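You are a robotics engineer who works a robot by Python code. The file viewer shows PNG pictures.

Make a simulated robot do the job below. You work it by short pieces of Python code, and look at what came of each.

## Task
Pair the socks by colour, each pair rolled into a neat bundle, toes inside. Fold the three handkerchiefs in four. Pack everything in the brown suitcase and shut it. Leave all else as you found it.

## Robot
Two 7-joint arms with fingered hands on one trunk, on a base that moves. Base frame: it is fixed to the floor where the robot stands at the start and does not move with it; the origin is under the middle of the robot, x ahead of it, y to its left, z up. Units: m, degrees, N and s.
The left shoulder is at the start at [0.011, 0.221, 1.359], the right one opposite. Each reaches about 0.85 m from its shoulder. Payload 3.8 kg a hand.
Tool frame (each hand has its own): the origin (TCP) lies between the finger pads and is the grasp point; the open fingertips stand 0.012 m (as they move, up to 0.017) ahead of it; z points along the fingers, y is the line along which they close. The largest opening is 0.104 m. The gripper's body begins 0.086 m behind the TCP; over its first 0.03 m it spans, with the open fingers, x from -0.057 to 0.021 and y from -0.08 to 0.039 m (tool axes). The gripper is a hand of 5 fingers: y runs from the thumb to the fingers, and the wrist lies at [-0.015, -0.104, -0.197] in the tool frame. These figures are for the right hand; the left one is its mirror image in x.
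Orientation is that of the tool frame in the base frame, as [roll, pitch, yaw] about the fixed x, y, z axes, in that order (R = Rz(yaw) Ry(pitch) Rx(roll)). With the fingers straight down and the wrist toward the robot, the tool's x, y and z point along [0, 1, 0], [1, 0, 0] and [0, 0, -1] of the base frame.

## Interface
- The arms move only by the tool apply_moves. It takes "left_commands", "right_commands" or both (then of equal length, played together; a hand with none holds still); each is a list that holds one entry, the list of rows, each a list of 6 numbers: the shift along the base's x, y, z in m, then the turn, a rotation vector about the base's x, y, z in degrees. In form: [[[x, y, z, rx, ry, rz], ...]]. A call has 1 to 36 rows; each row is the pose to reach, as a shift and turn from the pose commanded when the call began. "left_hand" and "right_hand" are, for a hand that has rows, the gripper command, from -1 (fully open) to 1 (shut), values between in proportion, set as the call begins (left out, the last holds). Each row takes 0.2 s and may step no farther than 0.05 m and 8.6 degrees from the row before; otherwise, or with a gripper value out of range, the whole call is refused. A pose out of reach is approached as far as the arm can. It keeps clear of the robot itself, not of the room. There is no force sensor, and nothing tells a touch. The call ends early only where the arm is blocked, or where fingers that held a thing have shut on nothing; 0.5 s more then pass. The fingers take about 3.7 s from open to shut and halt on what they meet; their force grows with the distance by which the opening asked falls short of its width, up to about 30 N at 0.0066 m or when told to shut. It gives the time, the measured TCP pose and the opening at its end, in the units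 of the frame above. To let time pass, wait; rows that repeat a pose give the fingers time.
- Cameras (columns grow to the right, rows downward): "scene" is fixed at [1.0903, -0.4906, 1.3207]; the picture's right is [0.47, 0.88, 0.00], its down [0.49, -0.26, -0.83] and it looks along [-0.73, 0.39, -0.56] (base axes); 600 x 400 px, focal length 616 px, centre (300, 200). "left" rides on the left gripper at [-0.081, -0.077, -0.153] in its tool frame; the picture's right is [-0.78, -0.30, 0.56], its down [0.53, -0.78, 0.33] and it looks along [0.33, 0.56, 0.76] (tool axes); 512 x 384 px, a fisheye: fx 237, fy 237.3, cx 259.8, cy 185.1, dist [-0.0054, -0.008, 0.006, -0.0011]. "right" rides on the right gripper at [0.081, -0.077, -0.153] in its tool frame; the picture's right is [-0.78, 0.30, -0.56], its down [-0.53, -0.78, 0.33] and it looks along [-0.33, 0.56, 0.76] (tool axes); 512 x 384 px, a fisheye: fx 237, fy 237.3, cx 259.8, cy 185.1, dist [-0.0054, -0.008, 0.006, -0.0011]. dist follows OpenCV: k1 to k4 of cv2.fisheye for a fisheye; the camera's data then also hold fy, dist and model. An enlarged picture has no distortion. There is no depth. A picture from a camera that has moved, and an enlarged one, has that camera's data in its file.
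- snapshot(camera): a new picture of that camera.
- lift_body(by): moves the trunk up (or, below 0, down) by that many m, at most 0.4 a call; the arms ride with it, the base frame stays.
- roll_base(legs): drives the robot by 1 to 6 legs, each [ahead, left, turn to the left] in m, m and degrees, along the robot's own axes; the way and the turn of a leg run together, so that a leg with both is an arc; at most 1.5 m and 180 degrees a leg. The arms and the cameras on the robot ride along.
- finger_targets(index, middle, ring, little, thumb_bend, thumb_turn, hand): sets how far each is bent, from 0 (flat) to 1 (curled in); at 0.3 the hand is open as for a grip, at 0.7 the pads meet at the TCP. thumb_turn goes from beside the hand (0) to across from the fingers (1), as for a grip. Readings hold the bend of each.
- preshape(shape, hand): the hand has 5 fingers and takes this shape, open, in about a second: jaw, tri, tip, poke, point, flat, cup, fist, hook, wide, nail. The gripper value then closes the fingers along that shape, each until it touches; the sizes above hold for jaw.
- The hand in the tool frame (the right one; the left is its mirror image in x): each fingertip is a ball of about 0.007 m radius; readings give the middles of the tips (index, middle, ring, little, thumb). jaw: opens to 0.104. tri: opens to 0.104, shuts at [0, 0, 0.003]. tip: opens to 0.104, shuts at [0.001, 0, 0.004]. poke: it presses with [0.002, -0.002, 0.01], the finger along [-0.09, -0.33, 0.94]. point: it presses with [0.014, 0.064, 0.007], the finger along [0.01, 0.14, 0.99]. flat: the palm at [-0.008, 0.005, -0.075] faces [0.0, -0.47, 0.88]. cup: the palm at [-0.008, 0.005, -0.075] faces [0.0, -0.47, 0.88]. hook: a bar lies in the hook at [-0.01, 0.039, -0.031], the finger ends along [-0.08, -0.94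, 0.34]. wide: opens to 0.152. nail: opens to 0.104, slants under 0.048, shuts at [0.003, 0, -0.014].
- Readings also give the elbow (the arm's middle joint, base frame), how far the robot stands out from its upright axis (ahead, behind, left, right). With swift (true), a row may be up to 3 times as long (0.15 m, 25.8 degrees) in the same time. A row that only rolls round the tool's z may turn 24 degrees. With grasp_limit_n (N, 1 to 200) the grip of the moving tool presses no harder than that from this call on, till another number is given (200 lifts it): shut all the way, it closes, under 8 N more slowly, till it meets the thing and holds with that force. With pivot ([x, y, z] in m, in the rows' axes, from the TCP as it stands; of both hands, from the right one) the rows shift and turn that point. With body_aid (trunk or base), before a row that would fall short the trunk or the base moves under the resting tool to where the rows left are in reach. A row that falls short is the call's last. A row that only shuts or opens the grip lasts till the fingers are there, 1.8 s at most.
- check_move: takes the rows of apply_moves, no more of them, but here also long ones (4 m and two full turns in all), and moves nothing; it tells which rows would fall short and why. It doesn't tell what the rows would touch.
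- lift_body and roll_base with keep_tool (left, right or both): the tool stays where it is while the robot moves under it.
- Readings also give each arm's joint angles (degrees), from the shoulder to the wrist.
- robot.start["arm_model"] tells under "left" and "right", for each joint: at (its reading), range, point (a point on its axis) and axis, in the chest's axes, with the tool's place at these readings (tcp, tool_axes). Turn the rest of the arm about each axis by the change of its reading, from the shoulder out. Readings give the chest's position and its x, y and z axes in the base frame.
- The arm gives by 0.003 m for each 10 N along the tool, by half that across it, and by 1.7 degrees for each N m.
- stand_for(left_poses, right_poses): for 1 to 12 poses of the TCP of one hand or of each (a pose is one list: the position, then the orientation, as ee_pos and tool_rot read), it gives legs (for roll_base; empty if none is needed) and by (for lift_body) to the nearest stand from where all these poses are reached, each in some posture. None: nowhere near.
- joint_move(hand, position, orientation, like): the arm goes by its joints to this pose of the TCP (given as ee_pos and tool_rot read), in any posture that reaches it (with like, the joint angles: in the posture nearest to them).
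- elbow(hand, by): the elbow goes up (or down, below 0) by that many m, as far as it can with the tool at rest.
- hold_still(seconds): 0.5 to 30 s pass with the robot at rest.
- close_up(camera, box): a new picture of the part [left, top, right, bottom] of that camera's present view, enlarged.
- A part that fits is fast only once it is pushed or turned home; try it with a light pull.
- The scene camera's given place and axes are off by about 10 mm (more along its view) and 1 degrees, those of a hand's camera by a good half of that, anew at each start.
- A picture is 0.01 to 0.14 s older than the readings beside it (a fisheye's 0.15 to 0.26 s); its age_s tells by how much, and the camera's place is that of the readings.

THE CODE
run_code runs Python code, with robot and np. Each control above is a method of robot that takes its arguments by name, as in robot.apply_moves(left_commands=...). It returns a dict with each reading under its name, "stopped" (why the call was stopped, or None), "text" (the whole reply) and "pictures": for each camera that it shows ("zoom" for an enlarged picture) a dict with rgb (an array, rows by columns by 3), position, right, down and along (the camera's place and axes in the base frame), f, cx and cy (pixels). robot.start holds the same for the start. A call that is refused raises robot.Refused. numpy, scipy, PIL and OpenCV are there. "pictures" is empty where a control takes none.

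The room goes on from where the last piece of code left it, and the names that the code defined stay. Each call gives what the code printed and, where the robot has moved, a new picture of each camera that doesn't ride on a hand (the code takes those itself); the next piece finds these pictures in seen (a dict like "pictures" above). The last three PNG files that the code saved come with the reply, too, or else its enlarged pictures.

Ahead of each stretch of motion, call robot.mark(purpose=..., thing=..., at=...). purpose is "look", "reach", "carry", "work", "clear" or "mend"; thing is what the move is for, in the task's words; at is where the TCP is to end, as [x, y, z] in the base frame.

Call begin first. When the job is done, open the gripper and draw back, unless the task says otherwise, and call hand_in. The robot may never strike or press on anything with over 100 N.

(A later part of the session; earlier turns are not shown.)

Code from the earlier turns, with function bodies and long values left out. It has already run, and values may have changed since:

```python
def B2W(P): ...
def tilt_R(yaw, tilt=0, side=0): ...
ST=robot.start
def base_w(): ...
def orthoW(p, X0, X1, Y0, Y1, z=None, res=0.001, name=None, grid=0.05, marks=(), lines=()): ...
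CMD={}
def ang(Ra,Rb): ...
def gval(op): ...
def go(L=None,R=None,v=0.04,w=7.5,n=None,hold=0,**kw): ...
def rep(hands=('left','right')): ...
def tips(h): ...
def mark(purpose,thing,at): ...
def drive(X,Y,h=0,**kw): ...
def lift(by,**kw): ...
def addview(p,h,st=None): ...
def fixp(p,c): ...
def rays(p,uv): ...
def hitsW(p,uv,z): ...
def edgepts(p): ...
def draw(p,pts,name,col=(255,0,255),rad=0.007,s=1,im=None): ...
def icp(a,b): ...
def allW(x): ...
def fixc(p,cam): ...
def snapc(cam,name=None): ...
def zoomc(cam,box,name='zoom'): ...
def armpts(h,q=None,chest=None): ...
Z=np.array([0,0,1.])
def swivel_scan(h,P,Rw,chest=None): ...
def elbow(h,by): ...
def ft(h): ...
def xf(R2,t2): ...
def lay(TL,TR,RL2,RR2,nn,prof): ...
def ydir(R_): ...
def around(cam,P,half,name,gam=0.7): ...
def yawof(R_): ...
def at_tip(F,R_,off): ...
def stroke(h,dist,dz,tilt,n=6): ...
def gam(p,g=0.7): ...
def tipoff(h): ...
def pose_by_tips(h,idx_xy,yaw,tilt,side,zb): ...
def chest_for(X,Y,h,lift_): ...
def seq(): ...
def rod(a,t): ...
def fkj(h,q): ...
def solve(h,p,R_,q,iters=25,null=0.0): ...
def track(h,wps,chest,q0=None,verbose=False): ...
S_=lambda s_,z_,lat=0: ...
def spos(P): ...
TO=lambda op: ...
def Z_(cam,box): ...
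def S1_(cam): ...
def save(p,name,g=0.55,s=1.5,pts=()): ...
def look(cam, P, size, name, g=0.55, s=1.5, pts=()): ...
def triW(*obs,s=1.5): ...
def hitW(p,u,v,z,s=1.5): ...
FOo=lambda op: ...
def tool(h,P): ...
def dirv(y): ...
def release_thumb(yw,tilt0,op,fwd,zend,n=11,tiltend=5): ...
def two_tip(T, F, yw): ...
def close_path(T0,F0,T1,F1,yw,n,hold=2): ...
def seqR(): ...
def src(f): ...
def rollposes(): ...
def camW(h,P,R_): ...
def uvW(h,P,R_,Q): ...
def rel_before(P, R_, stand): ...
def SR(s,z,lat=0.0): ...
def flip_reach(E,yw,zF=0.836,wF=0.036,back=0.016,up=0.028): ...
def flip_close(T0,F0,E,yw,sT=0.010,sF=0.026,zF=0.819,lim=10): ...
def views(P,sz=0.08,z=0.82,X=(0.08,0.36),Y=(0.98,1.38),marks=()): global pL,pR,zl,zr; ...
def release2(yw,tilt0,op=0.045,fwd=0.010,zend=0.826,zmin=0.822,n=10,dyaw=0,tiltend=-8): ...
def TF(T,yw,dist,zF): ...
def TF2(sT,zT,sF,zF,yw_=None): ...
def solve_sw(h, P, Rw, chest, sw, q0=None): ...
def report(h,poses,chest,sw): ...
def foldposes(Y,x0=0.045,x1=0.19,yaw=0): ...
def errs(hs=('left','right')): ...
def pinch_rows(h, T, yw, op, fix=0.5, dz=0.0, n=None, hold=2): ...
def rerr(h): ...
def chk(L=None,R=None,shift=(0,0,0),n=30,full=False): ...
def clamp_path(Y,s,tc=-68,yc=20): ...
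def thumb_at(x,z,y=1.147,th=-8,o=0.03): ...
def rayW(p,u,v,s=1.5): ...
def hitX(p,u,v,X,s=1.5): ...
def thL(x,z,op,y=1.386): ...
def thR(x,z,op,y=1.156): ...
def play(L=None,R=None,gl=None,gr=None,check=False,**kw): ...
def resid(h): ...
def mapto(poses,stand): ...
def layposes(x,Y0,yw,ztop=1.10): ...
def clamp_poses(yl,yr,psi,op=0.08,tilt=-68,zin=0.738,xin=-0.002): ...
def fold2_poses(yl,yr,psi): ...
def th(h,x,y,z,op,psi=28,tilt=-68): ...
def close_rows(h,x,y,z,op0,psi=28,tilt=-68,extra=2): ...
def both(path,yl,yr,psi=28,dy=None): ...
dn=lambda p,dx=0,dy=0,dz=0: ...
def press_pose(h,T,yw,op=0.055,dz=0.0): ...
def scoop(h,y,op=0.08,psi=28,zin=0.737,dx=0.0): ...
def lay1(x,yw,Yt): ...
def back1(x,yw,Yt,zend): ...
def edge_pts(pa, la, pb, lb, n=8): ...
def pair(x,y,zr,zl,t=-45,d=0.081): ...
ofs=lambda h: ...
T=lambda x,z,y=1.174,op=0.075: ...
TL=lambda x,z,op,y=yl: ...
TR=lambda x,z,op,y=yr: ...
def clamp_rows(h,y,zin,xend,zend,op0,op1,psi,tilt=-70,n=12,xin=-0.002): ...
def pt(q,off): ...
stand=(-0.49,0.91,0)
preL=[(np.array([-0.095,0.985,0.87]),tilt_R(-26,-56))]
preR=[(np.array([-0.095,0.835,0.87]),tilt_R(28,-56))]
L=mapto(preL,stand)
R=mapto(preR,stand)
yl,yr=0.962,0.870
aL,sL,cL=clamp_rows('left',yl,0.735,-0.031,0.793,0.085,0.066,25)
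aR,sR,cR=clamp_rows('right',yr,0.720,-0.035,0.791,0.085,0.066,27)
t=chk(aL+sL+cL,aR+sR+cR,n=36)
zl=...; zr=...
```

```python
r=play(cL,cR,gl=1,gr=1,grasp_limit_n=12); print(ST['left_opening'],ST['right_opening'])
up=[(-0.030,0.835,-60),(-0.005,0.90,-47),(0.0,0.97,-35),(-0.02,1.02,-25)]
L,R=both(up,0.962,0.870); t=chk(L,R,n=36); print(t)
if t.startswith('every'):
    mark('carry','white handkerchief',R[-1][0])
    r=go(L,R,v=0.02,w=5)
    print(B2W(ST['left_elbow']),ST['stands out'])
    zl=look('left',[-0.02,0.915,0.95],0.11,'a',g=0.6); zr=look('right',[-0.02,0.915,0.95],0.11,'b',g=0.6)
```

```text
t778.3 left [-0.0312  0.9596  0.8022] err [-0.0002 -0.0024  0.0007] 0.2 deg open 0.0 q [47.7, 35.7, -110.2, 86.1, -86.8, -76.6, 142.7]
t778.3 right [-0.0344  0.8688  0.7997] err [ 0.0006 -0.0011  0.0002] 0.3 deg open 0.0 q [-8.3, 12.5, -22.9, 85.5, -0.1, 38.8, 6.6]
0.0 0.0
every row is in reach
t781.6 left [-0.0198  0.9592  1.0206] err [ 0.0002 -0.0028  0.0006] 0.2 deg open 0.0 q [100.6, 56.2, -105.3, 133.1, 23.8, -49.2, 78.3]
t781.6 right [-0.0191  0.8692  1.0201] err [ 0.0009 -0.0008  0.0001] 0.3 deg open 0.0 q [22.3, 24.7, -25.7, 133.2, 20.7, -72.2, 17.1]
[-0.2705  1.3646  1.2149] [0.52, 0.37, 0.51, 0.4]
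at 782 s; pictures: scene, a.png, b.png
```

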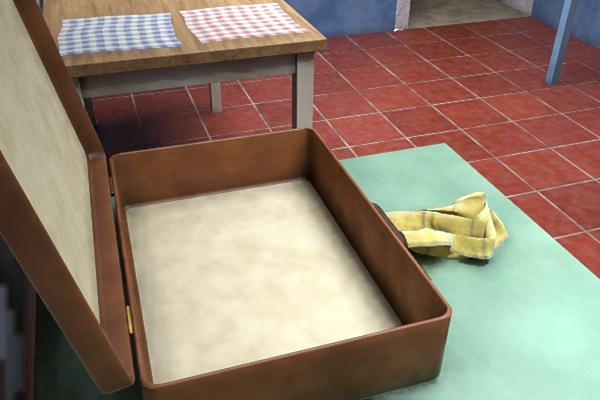

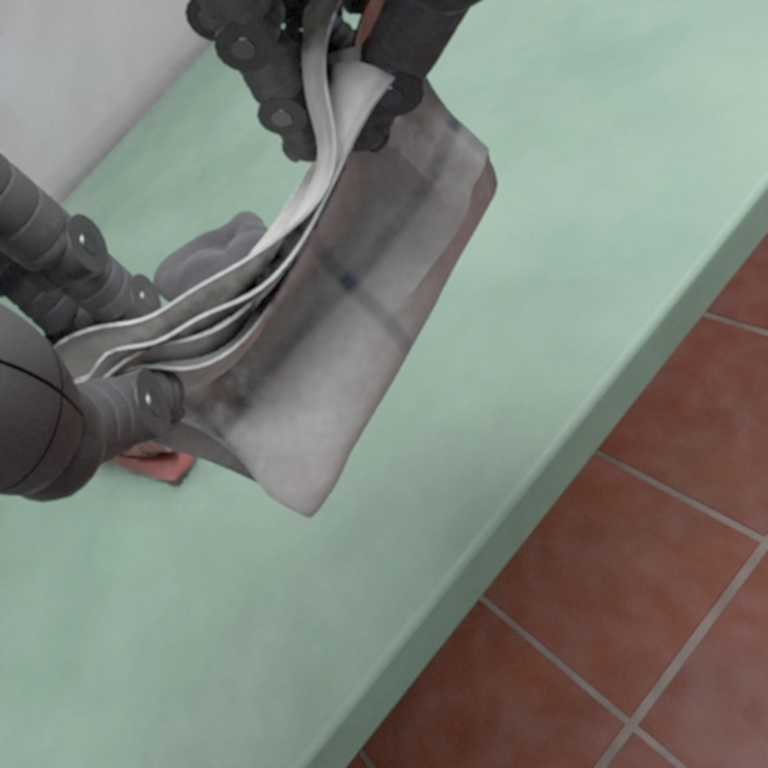

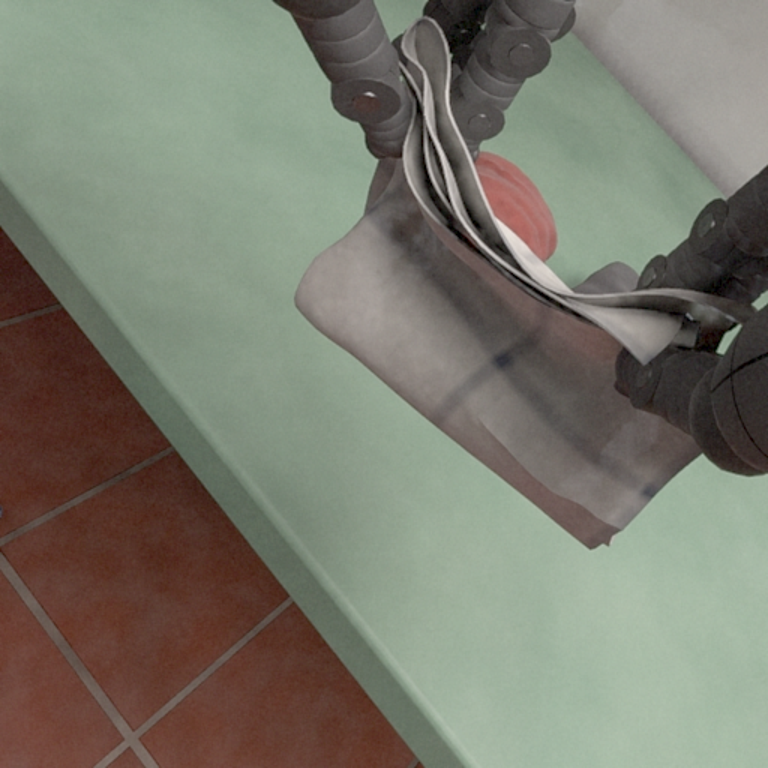

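```python
print(triW((zl,310,517),(zr,296,302)),triW((zl,496,185),(zr,596,547)),triW((zl,349,283),(zr,505,359)))
def packpath(yc,hang,dz=0,half=0.046,x0=0.535):
    P=[(0.36,1.05,-25),(x0-0.02,1.02,-24),(x0+0.005,0.80+hang+0.03+dz,-22),(x0,0.80+hang+dz,-22),(x0-0.05,0.80+hang*0.62+dz,-24),(x0-hang+0.005,0.822+dz,-27)]
    return both(P,yc+half,yc-half)
b=base_w()
for bx in (-0.26,-0.23,-0.20):
    L,R=packpath(0.26,0.11)
    print(bx,chk(mapto(L,(bx,0.26,0)),mapto(R,(bx,0.26,0)),n=36))
    print([track(h,[ (rel_before(*CMD[h],b)[0]+np.array([bx-b[0],0.26-b[1],0]),CMD[h][1])]+x,chest_for(bx,0.26,0,-0.152)) for h,x in (('left',L),('right',R))])
```

```text
(array([-0.0225,  0.9642,  0.9172]), array([0.0009, 0.0009])) (array([-0.0105,  0.8272,  0.9406]), array([0.0009, 0.0009])) (array([-0.0119,  0.8957,  0.9661]), array([0.0012, 0.0012]))
-0.26 left hand would fall short: row 24, 25, 26, 27, 28 (row 24: the arm is stretched; short by 0.011 m and 0.0 degrees; another posture of the arm reaches the last pose; with body_aid the robot looks for a place from which the rows are in reach) / right hand would fall short: row 24, 25, 26, 27, 28 (row 24: the arm is stretched; short by 0.007 m and 0.0 degrees; another posture of the arm reaches the last pose; with body_aid the robot looks for a place from which the rows are in reach)
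[(np.float64(1.7498), np.float64(0.0), np.float64(0.95)), (np.float64(1.9027), np.float64(0.0), np.float64(0.96))]
-0.23 every row is in reach
[(np.float64(0.0), np.float64(10.6), np.float64(1.03)), (np.float64(0.0), np.float64(11.0), np.float64(0.96))]
-0.2 every row is in reach
[(np.float64(0.0), np.float64(10.6), np.float64(1.03)), (np.float64(0.0), np.float64(11.0), np.float64(0.96))]
at 782 s; pictures: scene
```

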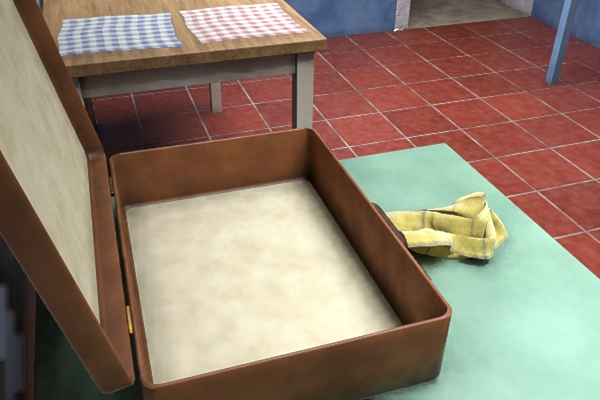

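```python
L,R=both([(0.02,1.05,-25)],0.962,0.870)
mark('carry','white handkerchief',[0.28,0.22,1.05])
r=go(L,R,v=0.03)
r=drive(-0.235,0.265,0); print(r.get('stopped'))
print(B2W(ST['left_elbow']),B2W(ST['right_elbow']),ST['stands out'])
L,R=packpath(0.26,0.10,x0=0.53); print(chk(L,R,n=36))
save(S1_('left'),'a',0.6); save(S1_('right'),'b',0.6)
```

```text
t782.7 left [0.0198 0.9594 1.0512] err [-0.0002 -0.0026  0.0012] 0.2 deg open 0.0 q [106.0, 53.3, -105.2, 125.4, 33.2, -44.8, 73.2]
t782.7 right [0.0199 0.8692 1.05  ] err [-0.0001 -0.0008  0.    ] 0.2 deg open 0.0 q [31.4, 21.9, -25.1, 125.6, 24.8, -74.4, 15.1]
base [-0.2364  0.266   0.2   ]
t786.7 left [0.2774 0.3143 1.051 ] err [0. 0. 0.] 0.0 deg open 0.0 q [106.0, 53.3, -105.2, 125.5, 33.1, -44.8, 73.3]
t786.7 right [0.2782 0.224  1.0503] err [0. 0. 0.] 0.0 deg open 0.0 q [31.4, 21.9, -25.1, 125.6, 24.7, -74.3, 15.1]
None
[-0.0063  0.7055  1.236 ] [-0.0508 -0.0504  0.9707] [0.55, 0.38, 0.51, 0.38]
every row is in reach
at 787 s; pictures: scene, a.png, b.png
```

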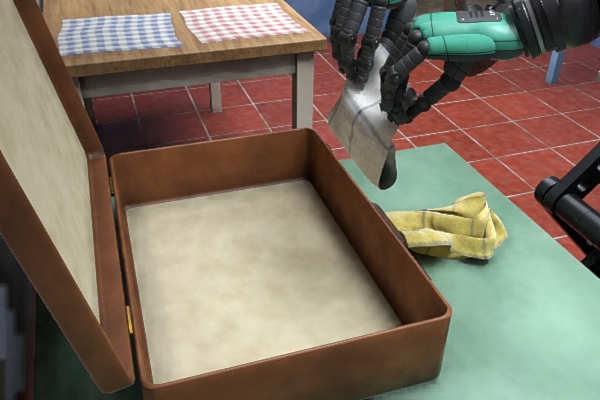

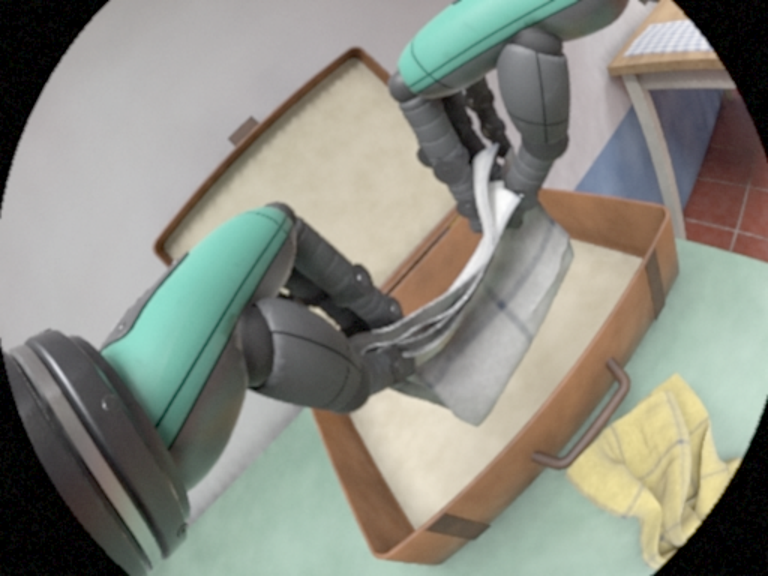

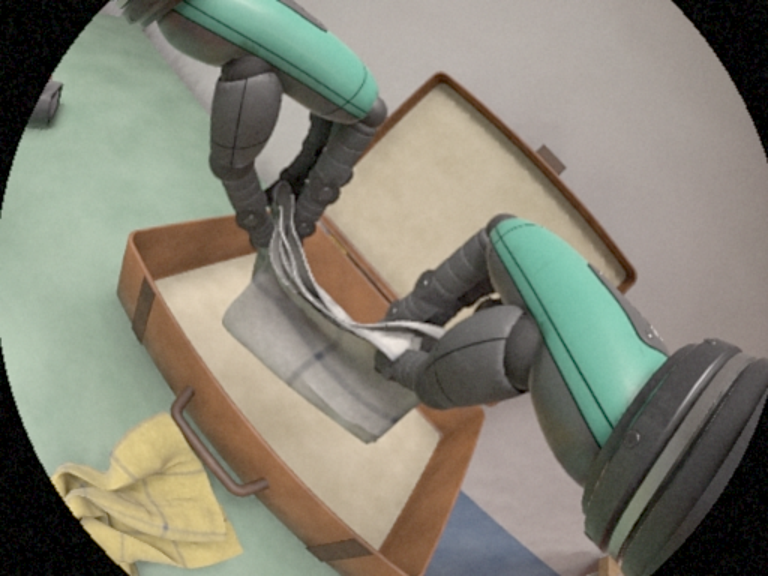

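```python
pL=S1_('left'); pR=S1_('right'); pS=S1_('scene')
print('tab',triW((pL,243,131),(pR,551,160)))
print('lid left corner',triW((pL,155,247),(pR,441,73)))
print('lid right corner',triW((pL,357,48),(pR,636,278)))
print('rim front-left',triW((pL,378,557),(pR,131,233)))
print('handle left foot',triW((pL,538,457),(pR,188,393)),'right foot',triW((pL,612,364),(pR,263,485)))
# scene: floor corners of the case
for nm,u,v in [('far back',126,208),('far front',306,180),('near front',403,326)]:
    print(nm,[hitW(pS,u,v,z,s=1) for z in (0.80,0.81)])
print('floor far front corner tri',triW((pL,643,257),(pS,306*1.5+.75,180*1.5+.75)))
print('floor near front corner tri',triW((pR,155,281),(pL,415,528)))
print('bottom L',triW((pL,478,423),(pR,223,320),(pS,386*1.5,189*1.5)),'bottom R',triW((pL,573,247),(pR,371,442),(pS,328*1.5,120*1.5)))
```

```text
tab (array([0.7079, 0.2495, 1.2095]), array([0.0018, 0.0018]))
lid left corner (array([0.6772, 0.4713, 1.1914]), array([0.0014, 0.0014]))
lid right corner (array([0.6917, 0.018 , 1.19  ]), array([0.0007, 0.0007]))
rim front-left (array([0.2919, 0.4847, 0.873 ]), array([0.0005, 0.0005]))
handle left foot (array([0.2789, 0.3115, 0.8213]), array([0.0004, 0.0004])) right foot (array([0.2791, 0.1935, 0.8192]), array([0.0001, 0.0001]))
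far back [array([0.5697, 0.0438, 0.8   ]), array([0.5697, 0.0592, 0.81  ])]
far front [array([0.2891, 0.0565, 0.8   ]), array([0.2945, 0.0716, 0.81  ])]
near front [array([0.2892, 0.3971, 0.8   ]), array([0.2946, 0.4058, 0.81  ])]
floor far front corner tri (array([0.3032, 0.0754, 0.8254]), array([0.013, 0.013]))
floor near front corner tri (array([0.3494, 0.4804, 0.7736]), array([0.0001, 0.0001]))
bottom L (array([0.2833, 0.3183, 0.9395]), array([0.0034, 0.0019, 0.0019])) bottom R (array([0.2991, 0.1721, 0.9618]), array([0.0035, 0.0031, 0.0012]))
at 787 s; pictures: none, as the robot has not moved
```

```python
L,R=packpath(0.257,0.10,x0=0.53,dz=0.003,half=0.047); t=chk(L,R,n=36); print(t)
if t.startswith('every'):
    mark('carry','white handkerchief',R[-1][0])
    r=go(L[:3],R[:3],v=0.035,w=5)
    r=go(L[3:],R[3:],v=0.015,w=5)
    errs(); print(B2W(ST['left_elbow']),B2W(ST['right_elbow']))
    zl=look('left',[0.48,0.257,0.81],0.10,'a',g=0.6); zr=look('right',[0.48,0.257,0.81],0.10,'b',g=0.6)
```

```text
every row is in reach
t789.6 left [0.5364 0.3016 0.9332] err [ 0.0014 -0.0024  0.0002] 0.2 deg open 0.0 q [84.5, 7.3, -96.6, 30.7, 103.7, -18.7, -13.9]
t789.6 right [0.536  0.2091 0.933 ] err [ 0.001  -0.0009  0.    ] 0.2 deg open 0.0 q [66.5, 2.9, -29.9, 35.2, 47.6, -36.1, -23.5]
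t792.5 left [0.4361 0.3022 0.8263] err [ 0.0011 -0.0018  0.0013] 0.2 deg open 0.0 q [60.1, 25.6, -77.7, 66.9, 15.3, -16.5, 51.8]
t792.5 right [0.4355 0.208  0.8247] err [ 0.0005 -0.002  -0.0003] 0.2 deg open 0.0 q [35.7, 12.4, -29.5, 68.7, 35.8, -28.1, -12.6]
left z cmd 0.8250 meas 0.8263 tips z [0.8244 0.8219 0.8249 0.8456 0.8175] tool [[-0.0083, 0.0026, 0.0035], [0.0114, 0.0006, 0.0053], [-0.0021, -0.0119, 0.0038]]
right z cmd 0.8250 meas 0.8247 tips z [0.8228 0.8225 0.8238 0.8357 0.818 ] tool [[0.006, 0.0058, 0.0051], [-0.011, 0.0047, 0.0049], [0.0011, -0.0086, 0.0031]]
[0.0293 0.5887 1.054 ] [-0.029  -0.0024  0.971 ]
at 793 s; pictures: scene, a.png, b.png
```

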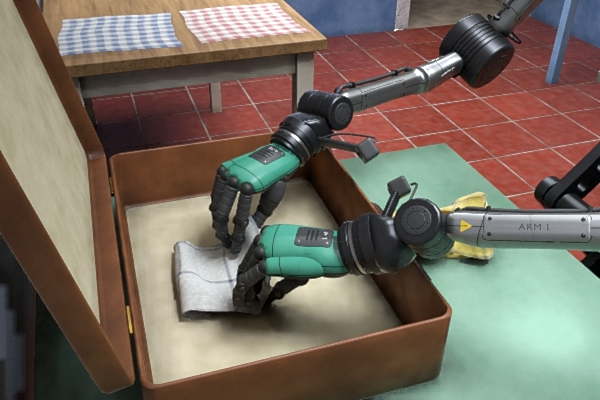

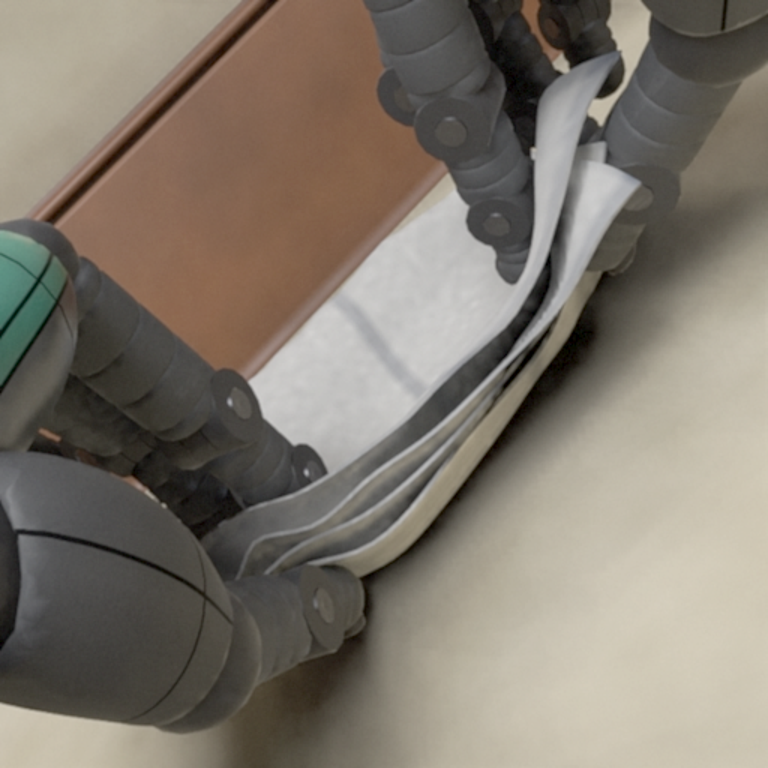

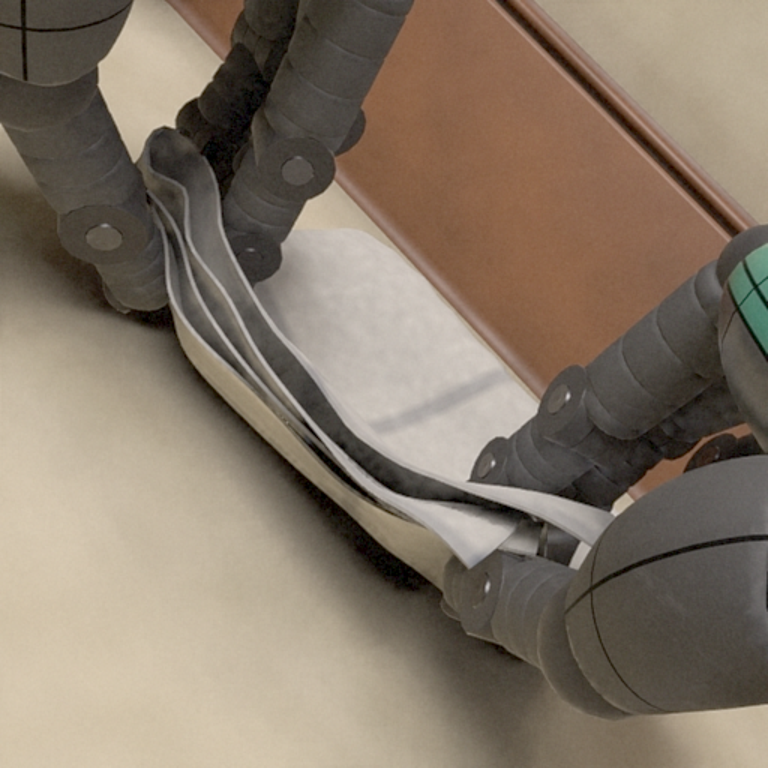

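```python
yl,yr=0.304,0.210
L,R=both([(0.415,0.826,-24),(0.392,0.832,-18),(0.385,0.86,-14),(0.38,0.93,-12)],yl,yr,dy=[0.006,0.014,0.02,0.03])
t=chk(L,R); print(t)
if t.startswith('every'):
    mark('clear','white handkerchief',R[-1][0])
    r=play([CMD['left']]*2,[CMD['right']]*2,gl=gval(0.024),gr=gval(0.024))
    r=go(L[:2],R[:2],v=0.01)
    r=go(L[2:],R[2:],v=0.03)
    zl=look('left',[0.47,0.257,0.81],0.11,'a',g=0.6); zr=look('right',[0.47,0.257,0.81],0.11,'b',g=0.6)
```

```text
every row is in reach
t793.7 left [0.436  0.3025 0.826 ] err [ 0.001  -0.0015  0.001 ] 0.2 deg open 0.0244 q [60.4, 25.7, -78.1, 66.9, 15.7, -16.6, 51.7]
t793.7 right [0.4355 0.2073 0.8246] err [ 0.0005 -0.0027 -0.0004] 0.2 deg open 0.0252 q [35.8, 12.5, -29.5, 68.6, 35.9, -28.2, -12.6]
t796.1 left [0.3926 0.3162 0.8319] err [ 0.0006 -0.0018 -0.0001] 0.1 deg open 0.0241 q [67.2, 32.9, -86.8, 79.7, 28.9, -26.9, 49.2]
t796.1 right [0.3921 0.1941 0.832 ] err [ 0.0001 -0.0019  0.    ] 0.3 deg open 0.0252 q [31.5, 15.5, -27.8, 81.5, 29.5, -43.9, -4.9]
t797.7 left [0.3812 0.3327 0.9296] err [ 0.0012 -0.0013 -0.0004] 0.2 deg open 0.0241 q [81.1, 39.2, -88.9, 90.5, 50.7, -39.5, 39.0]
t797.7 right [0.3801 0.1775 0.9299] err [ 0.0001 -0.0025 -0.0001] 0.1 deg open 0.0252 q [38.7, 18.3, -25.7, 92.0, 31.6, -65.8, 0.1]
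at 798 s; pictures: scene, a.png, b.png
```

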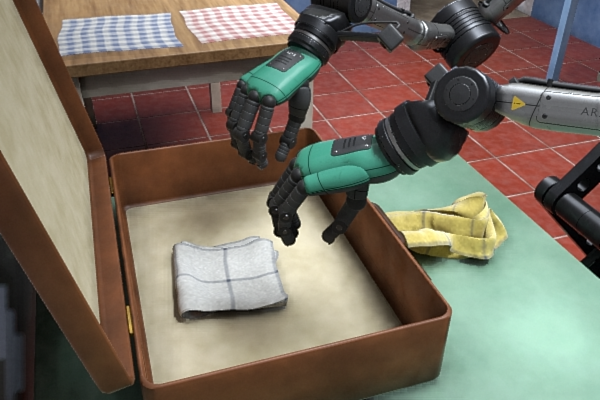

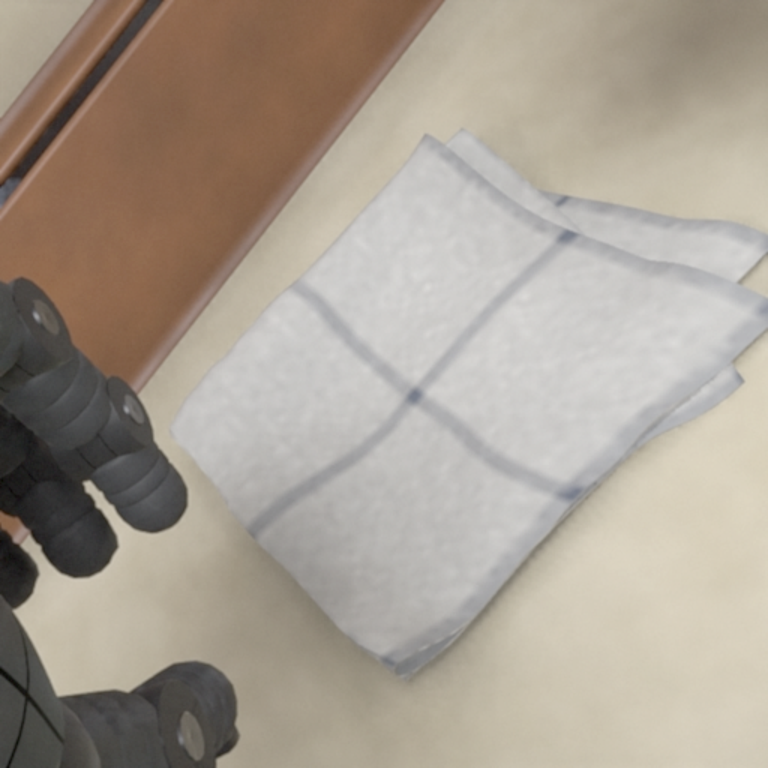

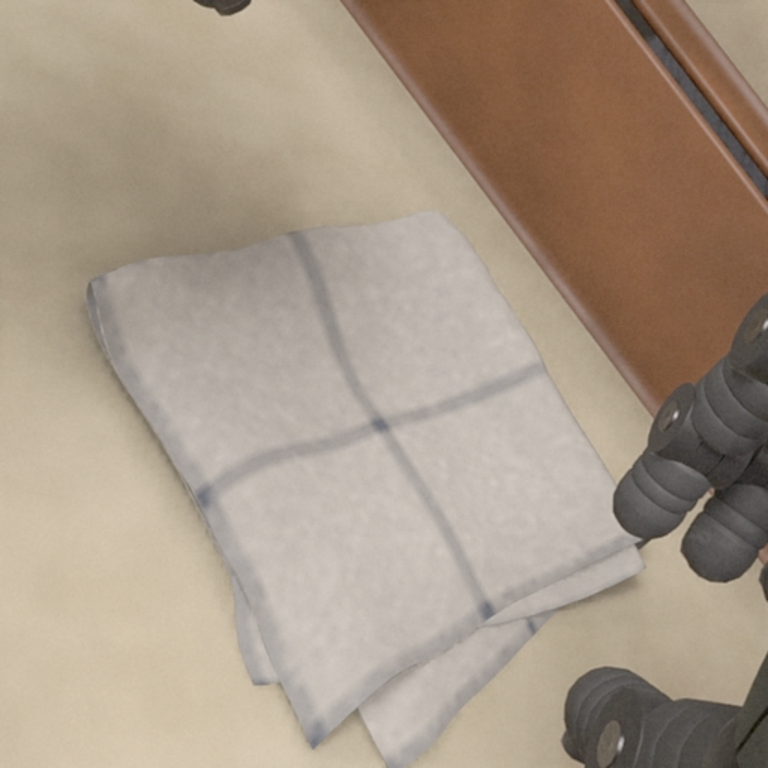

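```python
zw=S1_('right'); orthoW(gam(zw,0.6),0.36,0.60,0.12,0.38,z=0.812,res=0.0004,name='white_packed',grid=0.025)
stand=(-0.46,0.25,0)
preL=[(np.array([0.13,0.36,0.97]),tilt_R(-25,-5))]; preR=[(np.array([0.13,0.11,0.97]),tilt_R(25,-5))]
L=mapto(preL,stand); R=mapto(preR,stand)
t=chk(L,R); print(t)
if t.startswith('every'):
    mark('reach','yellow handkerchief',preR[0][0])
    r=go(L,R,v=0.035,w=7,gl=gval(0.04),gr=gval(0.04))
    r=drive(*stand)
    zl=look('left',[0.15,0.23,0.81],0.13,'a',g=0.7); zr=look('right',[0.15,0.23,0.81],0.13,'b',g=0.7); zs=look('scene',[0.15,0.23,0.81],0.11,'c',g=0.8)
```

```text
every row is in reach
t799.1 left [0.3542 0.3757 0.9703] err [ 0.0009 -0.0021  0.0003] 0.2 deg open 0.0386 q [86.5, 45.6, -87.2, 96.9, 61.7, -50.9, 34.5]
t799.1 right [0.3541 0.125  0.9702] err [-0.0001 -0.0028  0.0002] 0.1 deg open 0.04 q [41.3, 23.6, -22.0, 98.0, 36.0, -80.0, 2.3]
base [-0.4505  0.2496  0.5   ]
t801.0 left [0.1364 0.3623 0.9681] err [0. 0. 0.] 0.0 deg open 0.0386 q [86.5, 45.6, -87.2, 96.9, 61.7, -50.9, 34.5]
t801.0 right [0.1375 0.1117 0.9682] err [0. 0. 0.] 0.0 deg open 0.04 q [41.3, 23.6, -22.0, 98.0, 36.0, -80.0, 2.3]
at 801 s; pictures: scene, a.png, b.png, c.png
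```

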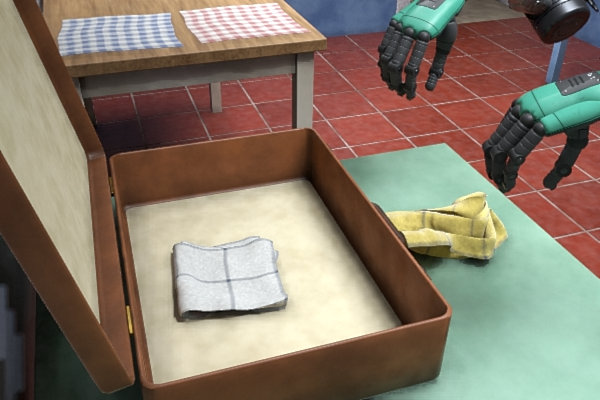

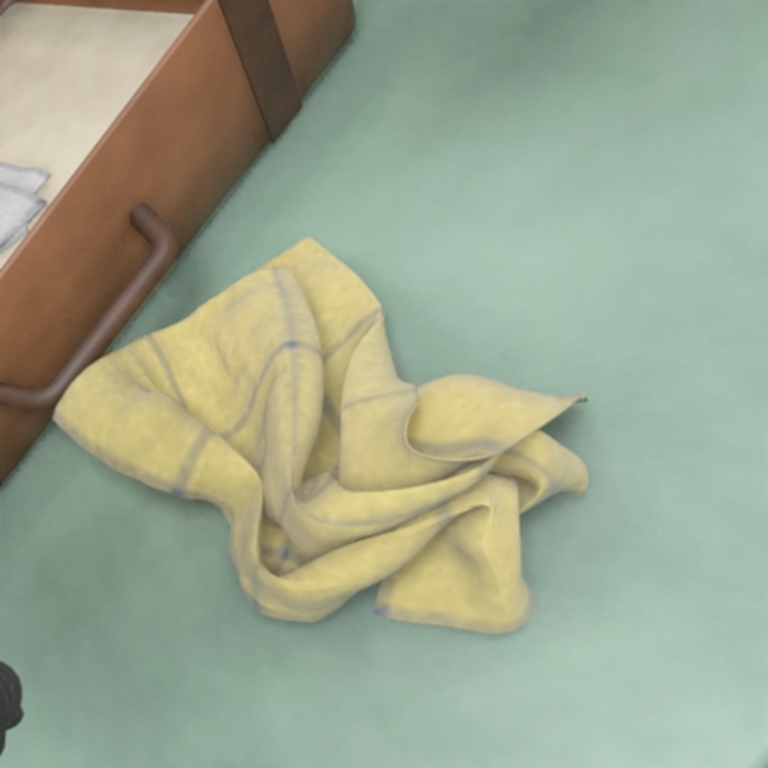

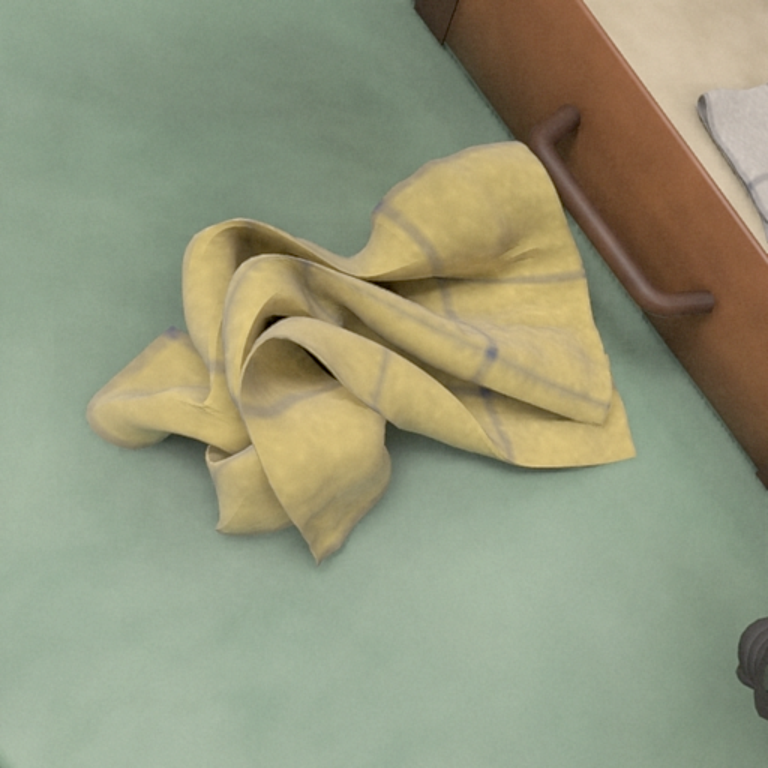

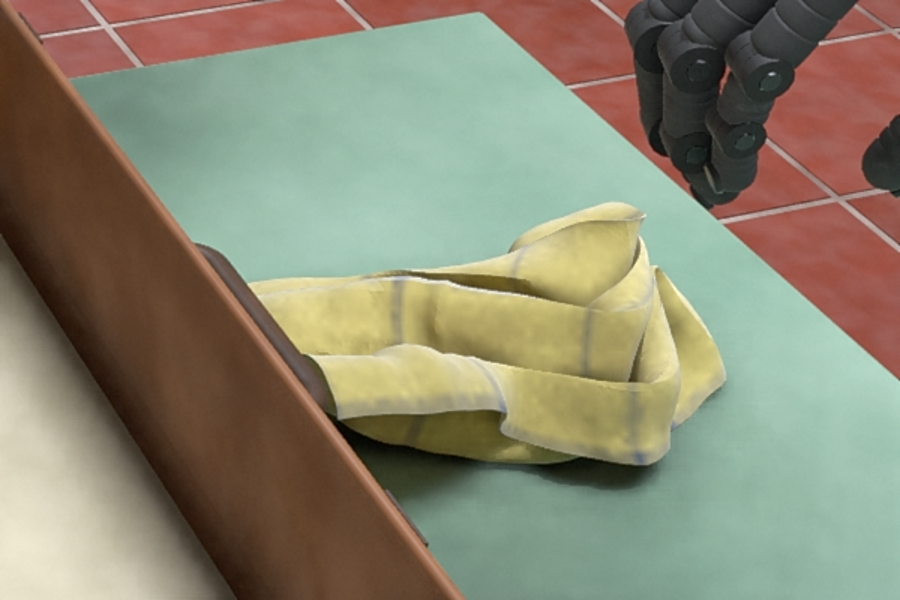

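```python
for nm,a,b in [('A',(309,237),(636,456)),('B',(53,417),(520,142)),('C',(587,399),(318,563)),('D',(528,620),(87,412)),('node',(380,610),(175,331)),('E',(587,490),(217,531)),('cross',(291,345),(491,353)),('AC mid',(415,387),(388,350)),('D ridge',(490,505),(207,403)),('E2',(520,512),(208,446))]:
    print(nm,triW((zl,*a),(zr,*b)))
z1=look('left',[0.075,0.205,0.82],0.06,'a',g=0.8); z2=look('right',[0.075,0.205,0.82],0.06,'b',g=0.8); z3=look('scene',[0.075,0.205,0.82],0.055,'c',g=0.9)
```

```text
A (array([0.2259, 0.1569, 0.7886]), array([0.0004, 0.0004]))
B (array([0.2461, 0.3035, 0.8363]), array([0.0004, 0.0004]))
C (array([0.0889, 0.1906, 0.7986]), array([0.0003, 0.0003]))
D (array([0.0616, 0.27  , 0.8044]), array([0.0008, 0.0008]))
node (array([0.0994, 0.2919, 0.7913]), array([0.0002, 0.0002]))
E (array([0.0724, 0.2187, 0.7932]), array([0.0001, 0.0001]))
cross (array([0.1768, 0.2241, 0.8266]), array([0., 0.]))
AC mid (array([0.1228, 0.2315, 0.8587]), array([0.0067, 0.0067]))
D ridge (array([0.0847, 0.2486, 0.83  ]), array([0.0002, 0.0002]))
E2 (array([0.0809, 0.2412, 0.8122]), array([0.0007, 0.0007]))
at 801 s; pictures: a.png, b.png, c.png
```

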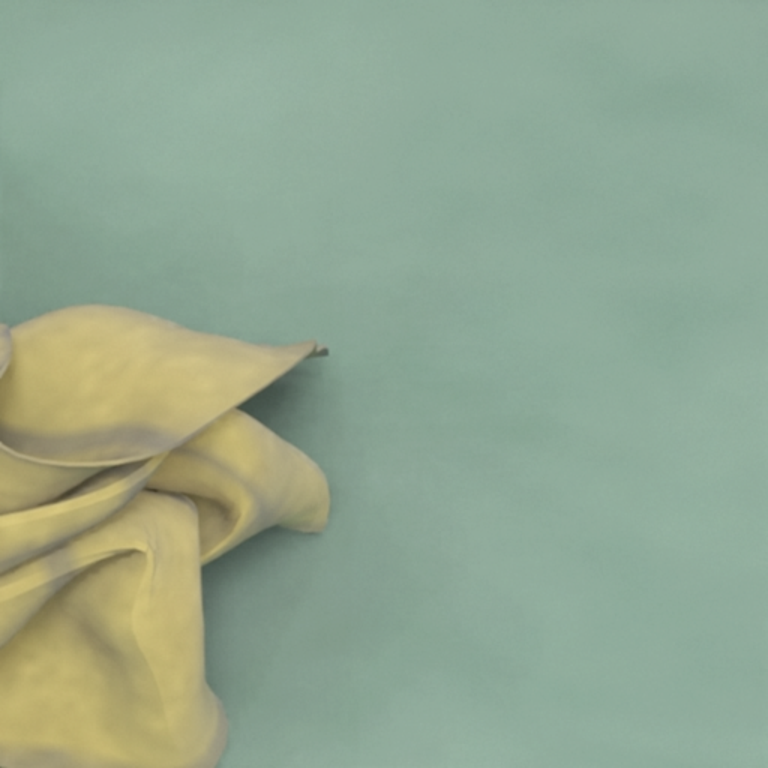

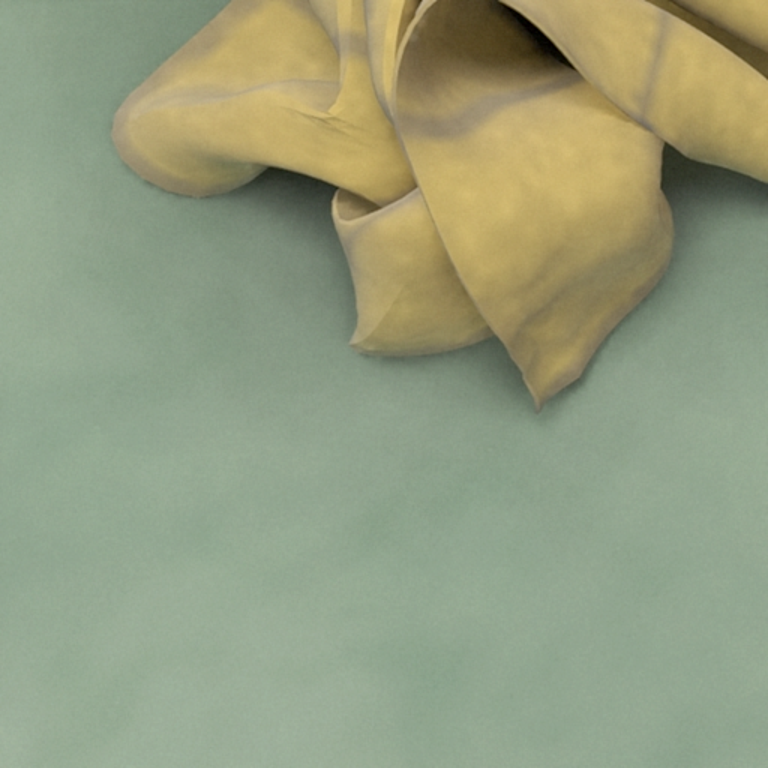

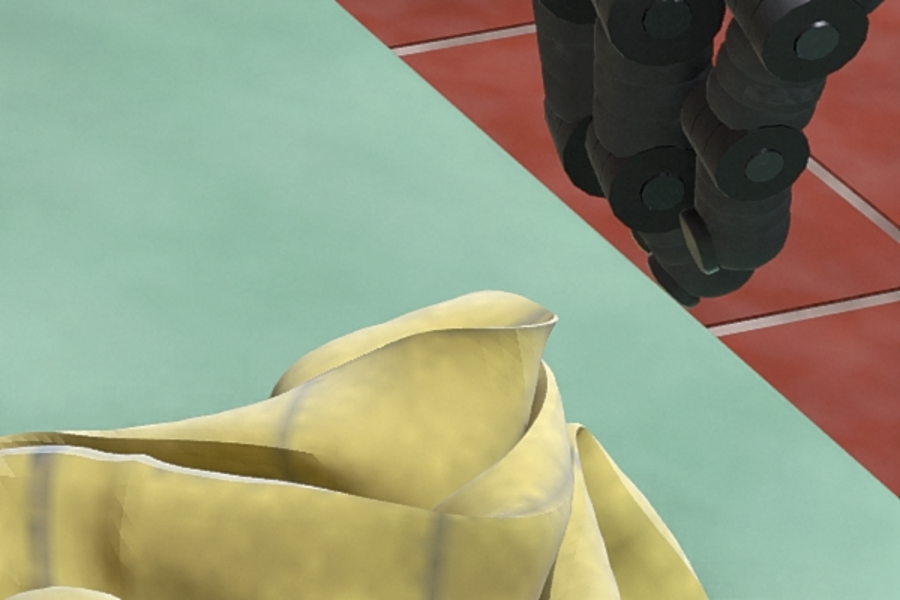

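```python
def curve3(p1,c1,p2,c2,n=8,dz=0.0):
    def rs(c,m):
        c=np.array(c,float); s=np.r_[0,np.cumsum(np.linalg.norm(np.diff(c,axis=0),axis=1))]; u=np.linspace(0,s[-1],m); return np.c_[np.interp(u,s,c[:,0]),np.interp(u,s,c[:,1])]
    A=rs(c1,n); B=rs(c2,80); out=[]
    for a in A:
        r=[triW((p1,*a),(p2,*b)) for b in B]; k=int(np.argmin([x[1].sum() for x in r])); out.append(np.r_[r[k][0]+Z*dz,r[k][1].sum(),k])
    return np.array(out)
np.set_printoptions(suppress=True,precision=4,linewidth=160)
print(B2W(zl['position']),B2W(zr['position']))
print('top hem\n',curve3(zl,[(587,399),(540,428),(495,455),(450,461),(415,452),(405,432),(415,405),(415,387),(400,378),(388,345),(380,307)],zr,[(318,563),(290,520),(262,460),(240,405),(245,360),(275,323),(300,317),(345,328),(388,350),(440,385),(480,425),(513,463)],14))
print('low hem\n',curve3(zl,[(587,399),(550,397),(510,385),(465,374),(435,379),(415,387)],zr,[(318,563),(340,545),(370,510),(390,475),(386,440),(385,420)],6))
# dense plane sweep height map
pL=S1_('left'); pR=S1_('right')
z1=look('left',[0.12,0.22,0.83],0.085,'a',g=0.8); z2=look('right',[0.12,0.22,0.83],0.085,'b',g=0.8)
```

```text
[0.0243 0.3282 1.109 ] [0.0198 0.1471 1.118 ]
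top hem
 [[ 0.0889  0.1906  0.7986  0.0006  0.    ]
 [ 0.086   0.2083  0.8225  0.0002  9.    ]
 [ 0.0862  0.2198  0.8332  0.0002 15.    ]
 [ 0.0867  0.2305  0.8432  0.     21.    ]
 [ 0.0883  0.2385  0.8462  0.0004 25.    ]
 [ 0.0923  0.2446  0.8511  0.0002 29.    ]
 [ 0.0972  0.2494  0.8553  0.0004 33.    ]
 [ 0.103   0.2519  0.8579  0.0006 36.    ]
 [ 0.1068  0.2495  0.8681  0.0004 40.    ]
 [ 0.1054  0.245   0.8786  0.0002 41.    ]
 [ 0.112   0.2397  0.878   0.0006 46.    ]
 [ 0.1212  0.2326  0.8725  0.0002 52.    ]
 [ 0.133   0.2208  0.8614  0.0004 60.    ]
 [ 0.1688  0.1843  0.8003  0.0006 79.    ]]
low hem
 [[ 0.0889  0.1906  0.7986  0.0006  0.    ]
 [ 0.0985  0.1926  0.7943  0.0002 12.    ]
 [ 0.1082  0.1958  0.7995  0.0002 28.    ]
 [ 0.1172  0.2002  0.8066  0.0002 44.    ]
 [ 0.1237  0.2086  0.8169  0.     62.    ]
 [ 0.1284  0.2196  0.8237  0.     79.    ]]
at 801 s; pictures: a.png, b.png
```

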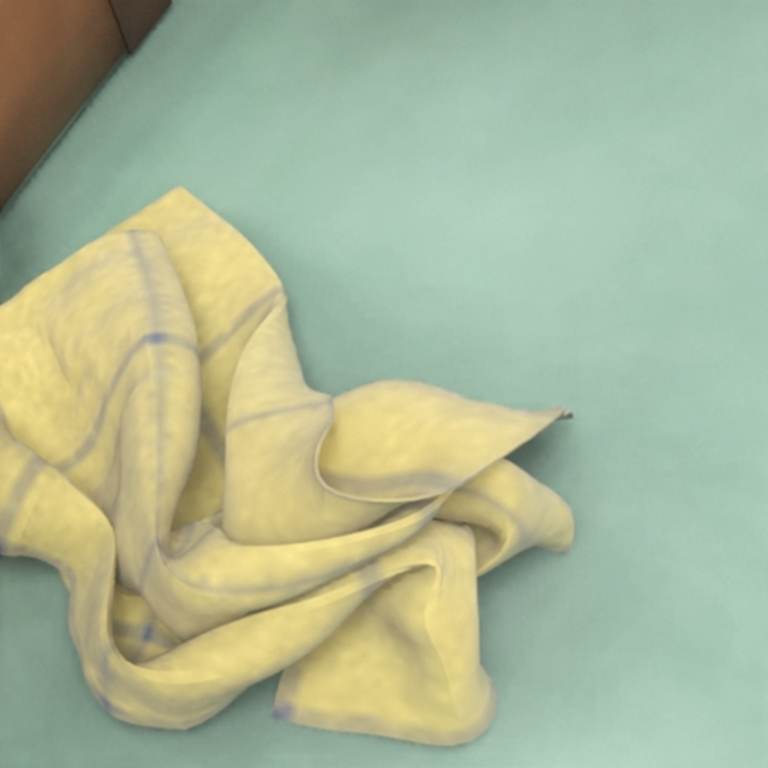

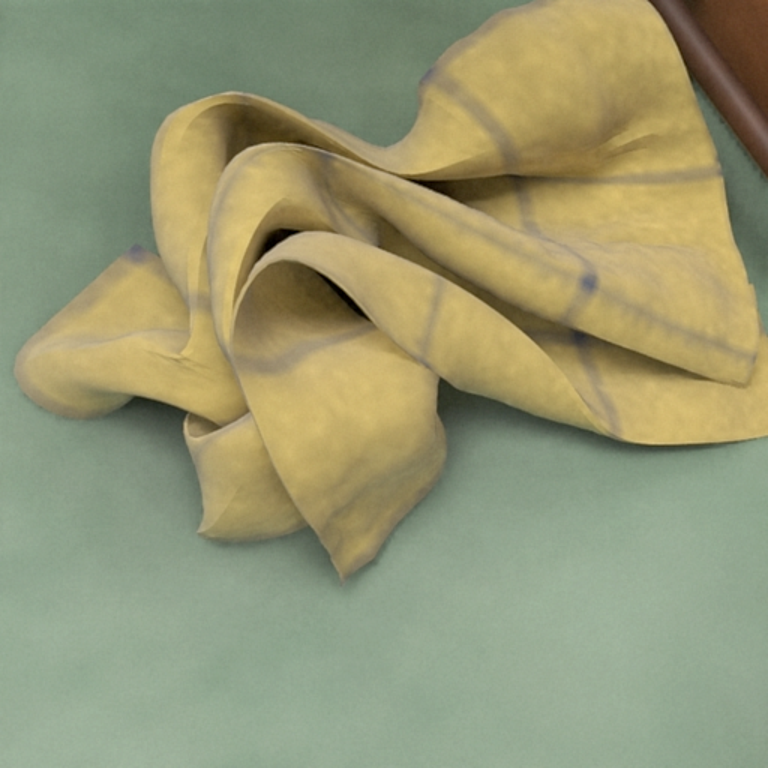

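```python
cm=(B2W(zl['position'])+B2W(zr['position']))/2
fix=lambda P,k=0.04:(np.array(P)+k*(cm-np.array(P))).round(4)
for nm,a,b,c in [('B',(53,417),(520,142),(339,418)),('node',(178,494),(376,210),(505,416)),('hem mid',(105,462),(450,157),(420,412)),('AB node',(150,335),(584,274),None)]:
    print(nm,fix(triW((zl,*a),(zr,*b))[0]), c and triW((zl,*a),(zs,*c)), c and triW((zr,*b),(zs,*c)))
z1=look('left',[0.22,0.29,0.84],0.055,'a',g=0.8); z2=look('right',[0.22,0.29,0.84],0.055,'b',g=0.8); z3=look('scene',[0.21,0.29,0.835],0.055,'c',g=0.9)
```

```text
B [0.2371 0.3009 0.8474] (array([0.2412, 0.306 , 0.8385]), array([0.0029, 0.0029])) (array([0.2422, 0.305 , 0.8374]), array([0.0038, 0.0038]))
node [0.1718 0.2975 0.8323] (array([0.176 , 0.3028, 0.8206]), array([0.0036, 0.0036])) (array([0.1758, 0.3027, 0.8187]), array([0.0031, 0.0031]))
hem mid [0.2042 0.3042 0.8435] (array([0.2096, 0.3075, 0.8319]), array([0.0006, 0.0006])) (array([0.2116, 0.308 , 0.8332]), array([0.0019, 0.0019]))
AB node [0.2377 0.2419 0.8267] None None
at 801 s; pictures: a.png, b.png, c.png
```

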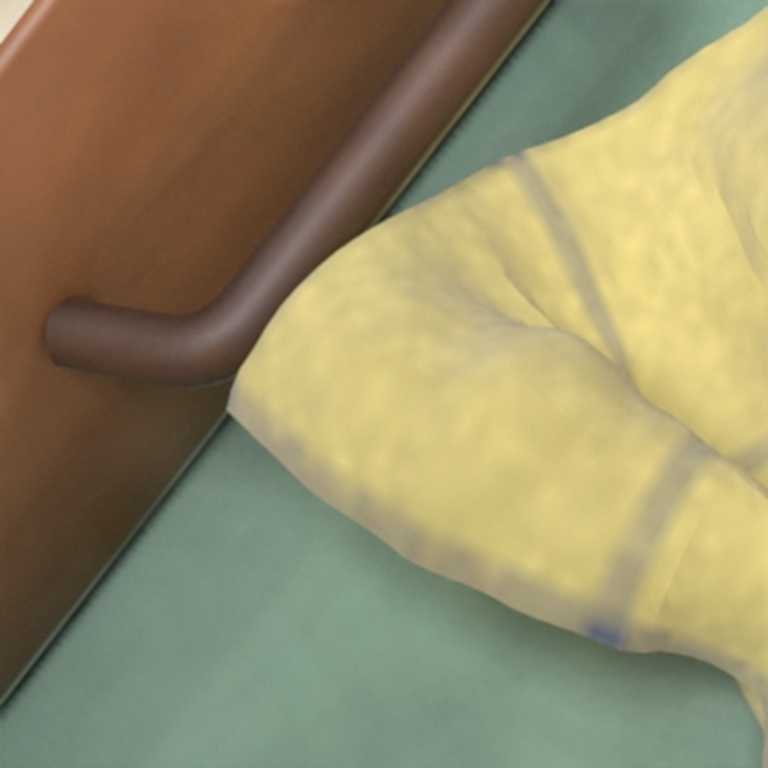

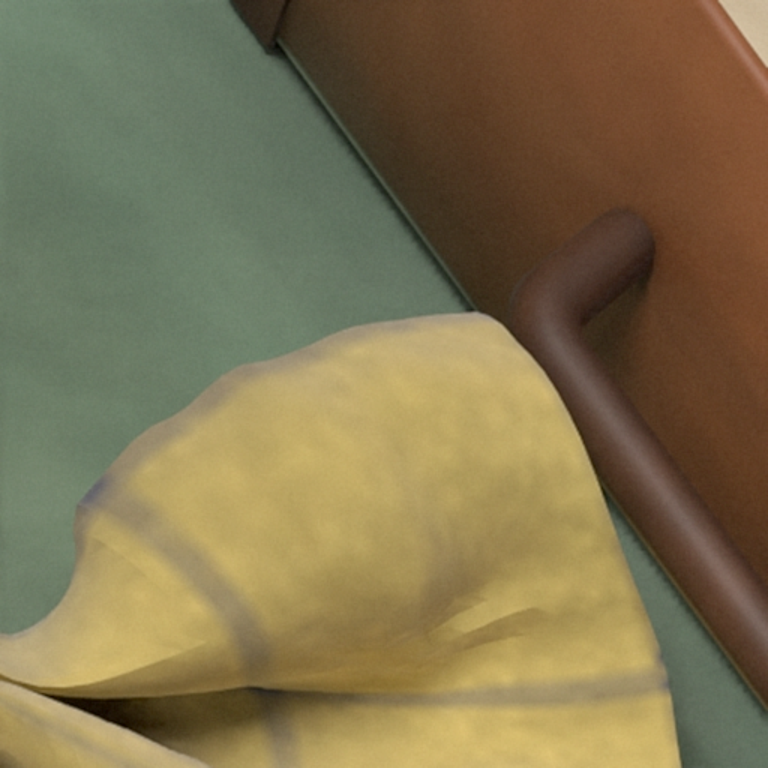

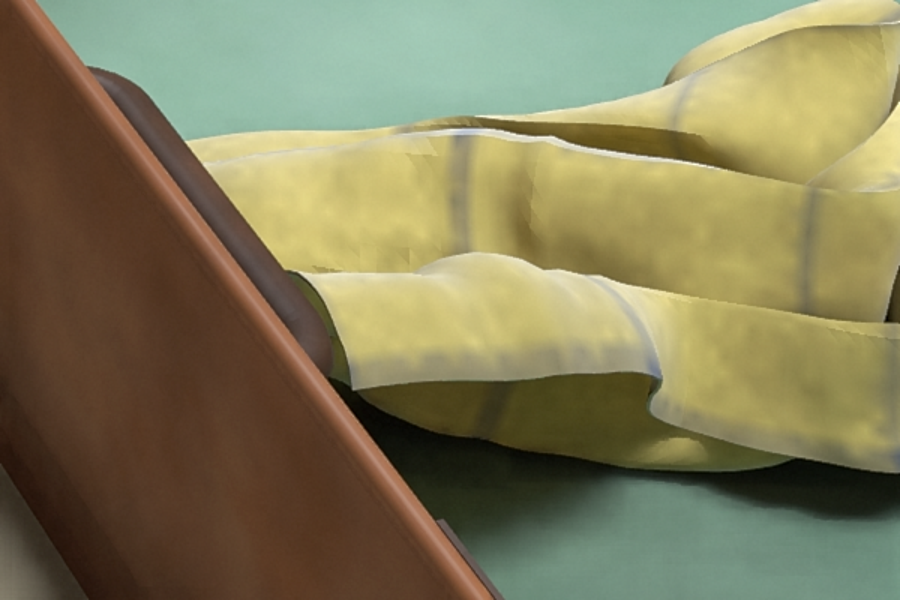

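```python
RB=tilt_R(-55,-50); dB=dirv(-55); op=0.045
T0=np.array([0.211,0.286,0.818])
app=[at_tip(T0-dB*0.075+Z*0.06,tilt_R(-48,-38),TO(op)),at_tip(T0-dB*0.045+Z*0.006,RB,TO(op)),at_tip(T0-dB*0.03,RB,TO(op))]
ins=[at_tip(T0,RB,TO(op))]
t=chk(app+ins); print(t)
if t.startswith('every'):
    mark('reach','yellow handkerchief',ins[0][0])
    r=go(app,None,v=0.03,w=7,gl=gval(op))
    print(tips('left').round(3),B2W(ST['left_elbow']))
    z1=look('left',[0.21,0.30,0.835],0.05,'a',g=0.8); z2=look('right',[0.21,0.30,0.84],0.065,'b',g=0.8); z3=look('scene',[0.21,0.30,0.835],0.06,'c',g=0.9)
```

```text
every row is in reach
t803.5 left [0.2007 0.2951 0.8454] err [-0.0031 -0.0013  0.0021] 0.2 deg open 0.0444 q [75.4, 20.4, -123.0, 43.7, 60.4, 47.9, 33.9]
[[0.208 0.275 0.865]
 [0.223 0.284 0.867]
 [0.235 0.295 0.868]
 [0.242 0.311 0.877]
 [0.191 0.309 0.821]] [-0.1604  0.5528  1.0971]
at 804 s; pictures: scene, a.png, b.png, c.png
```

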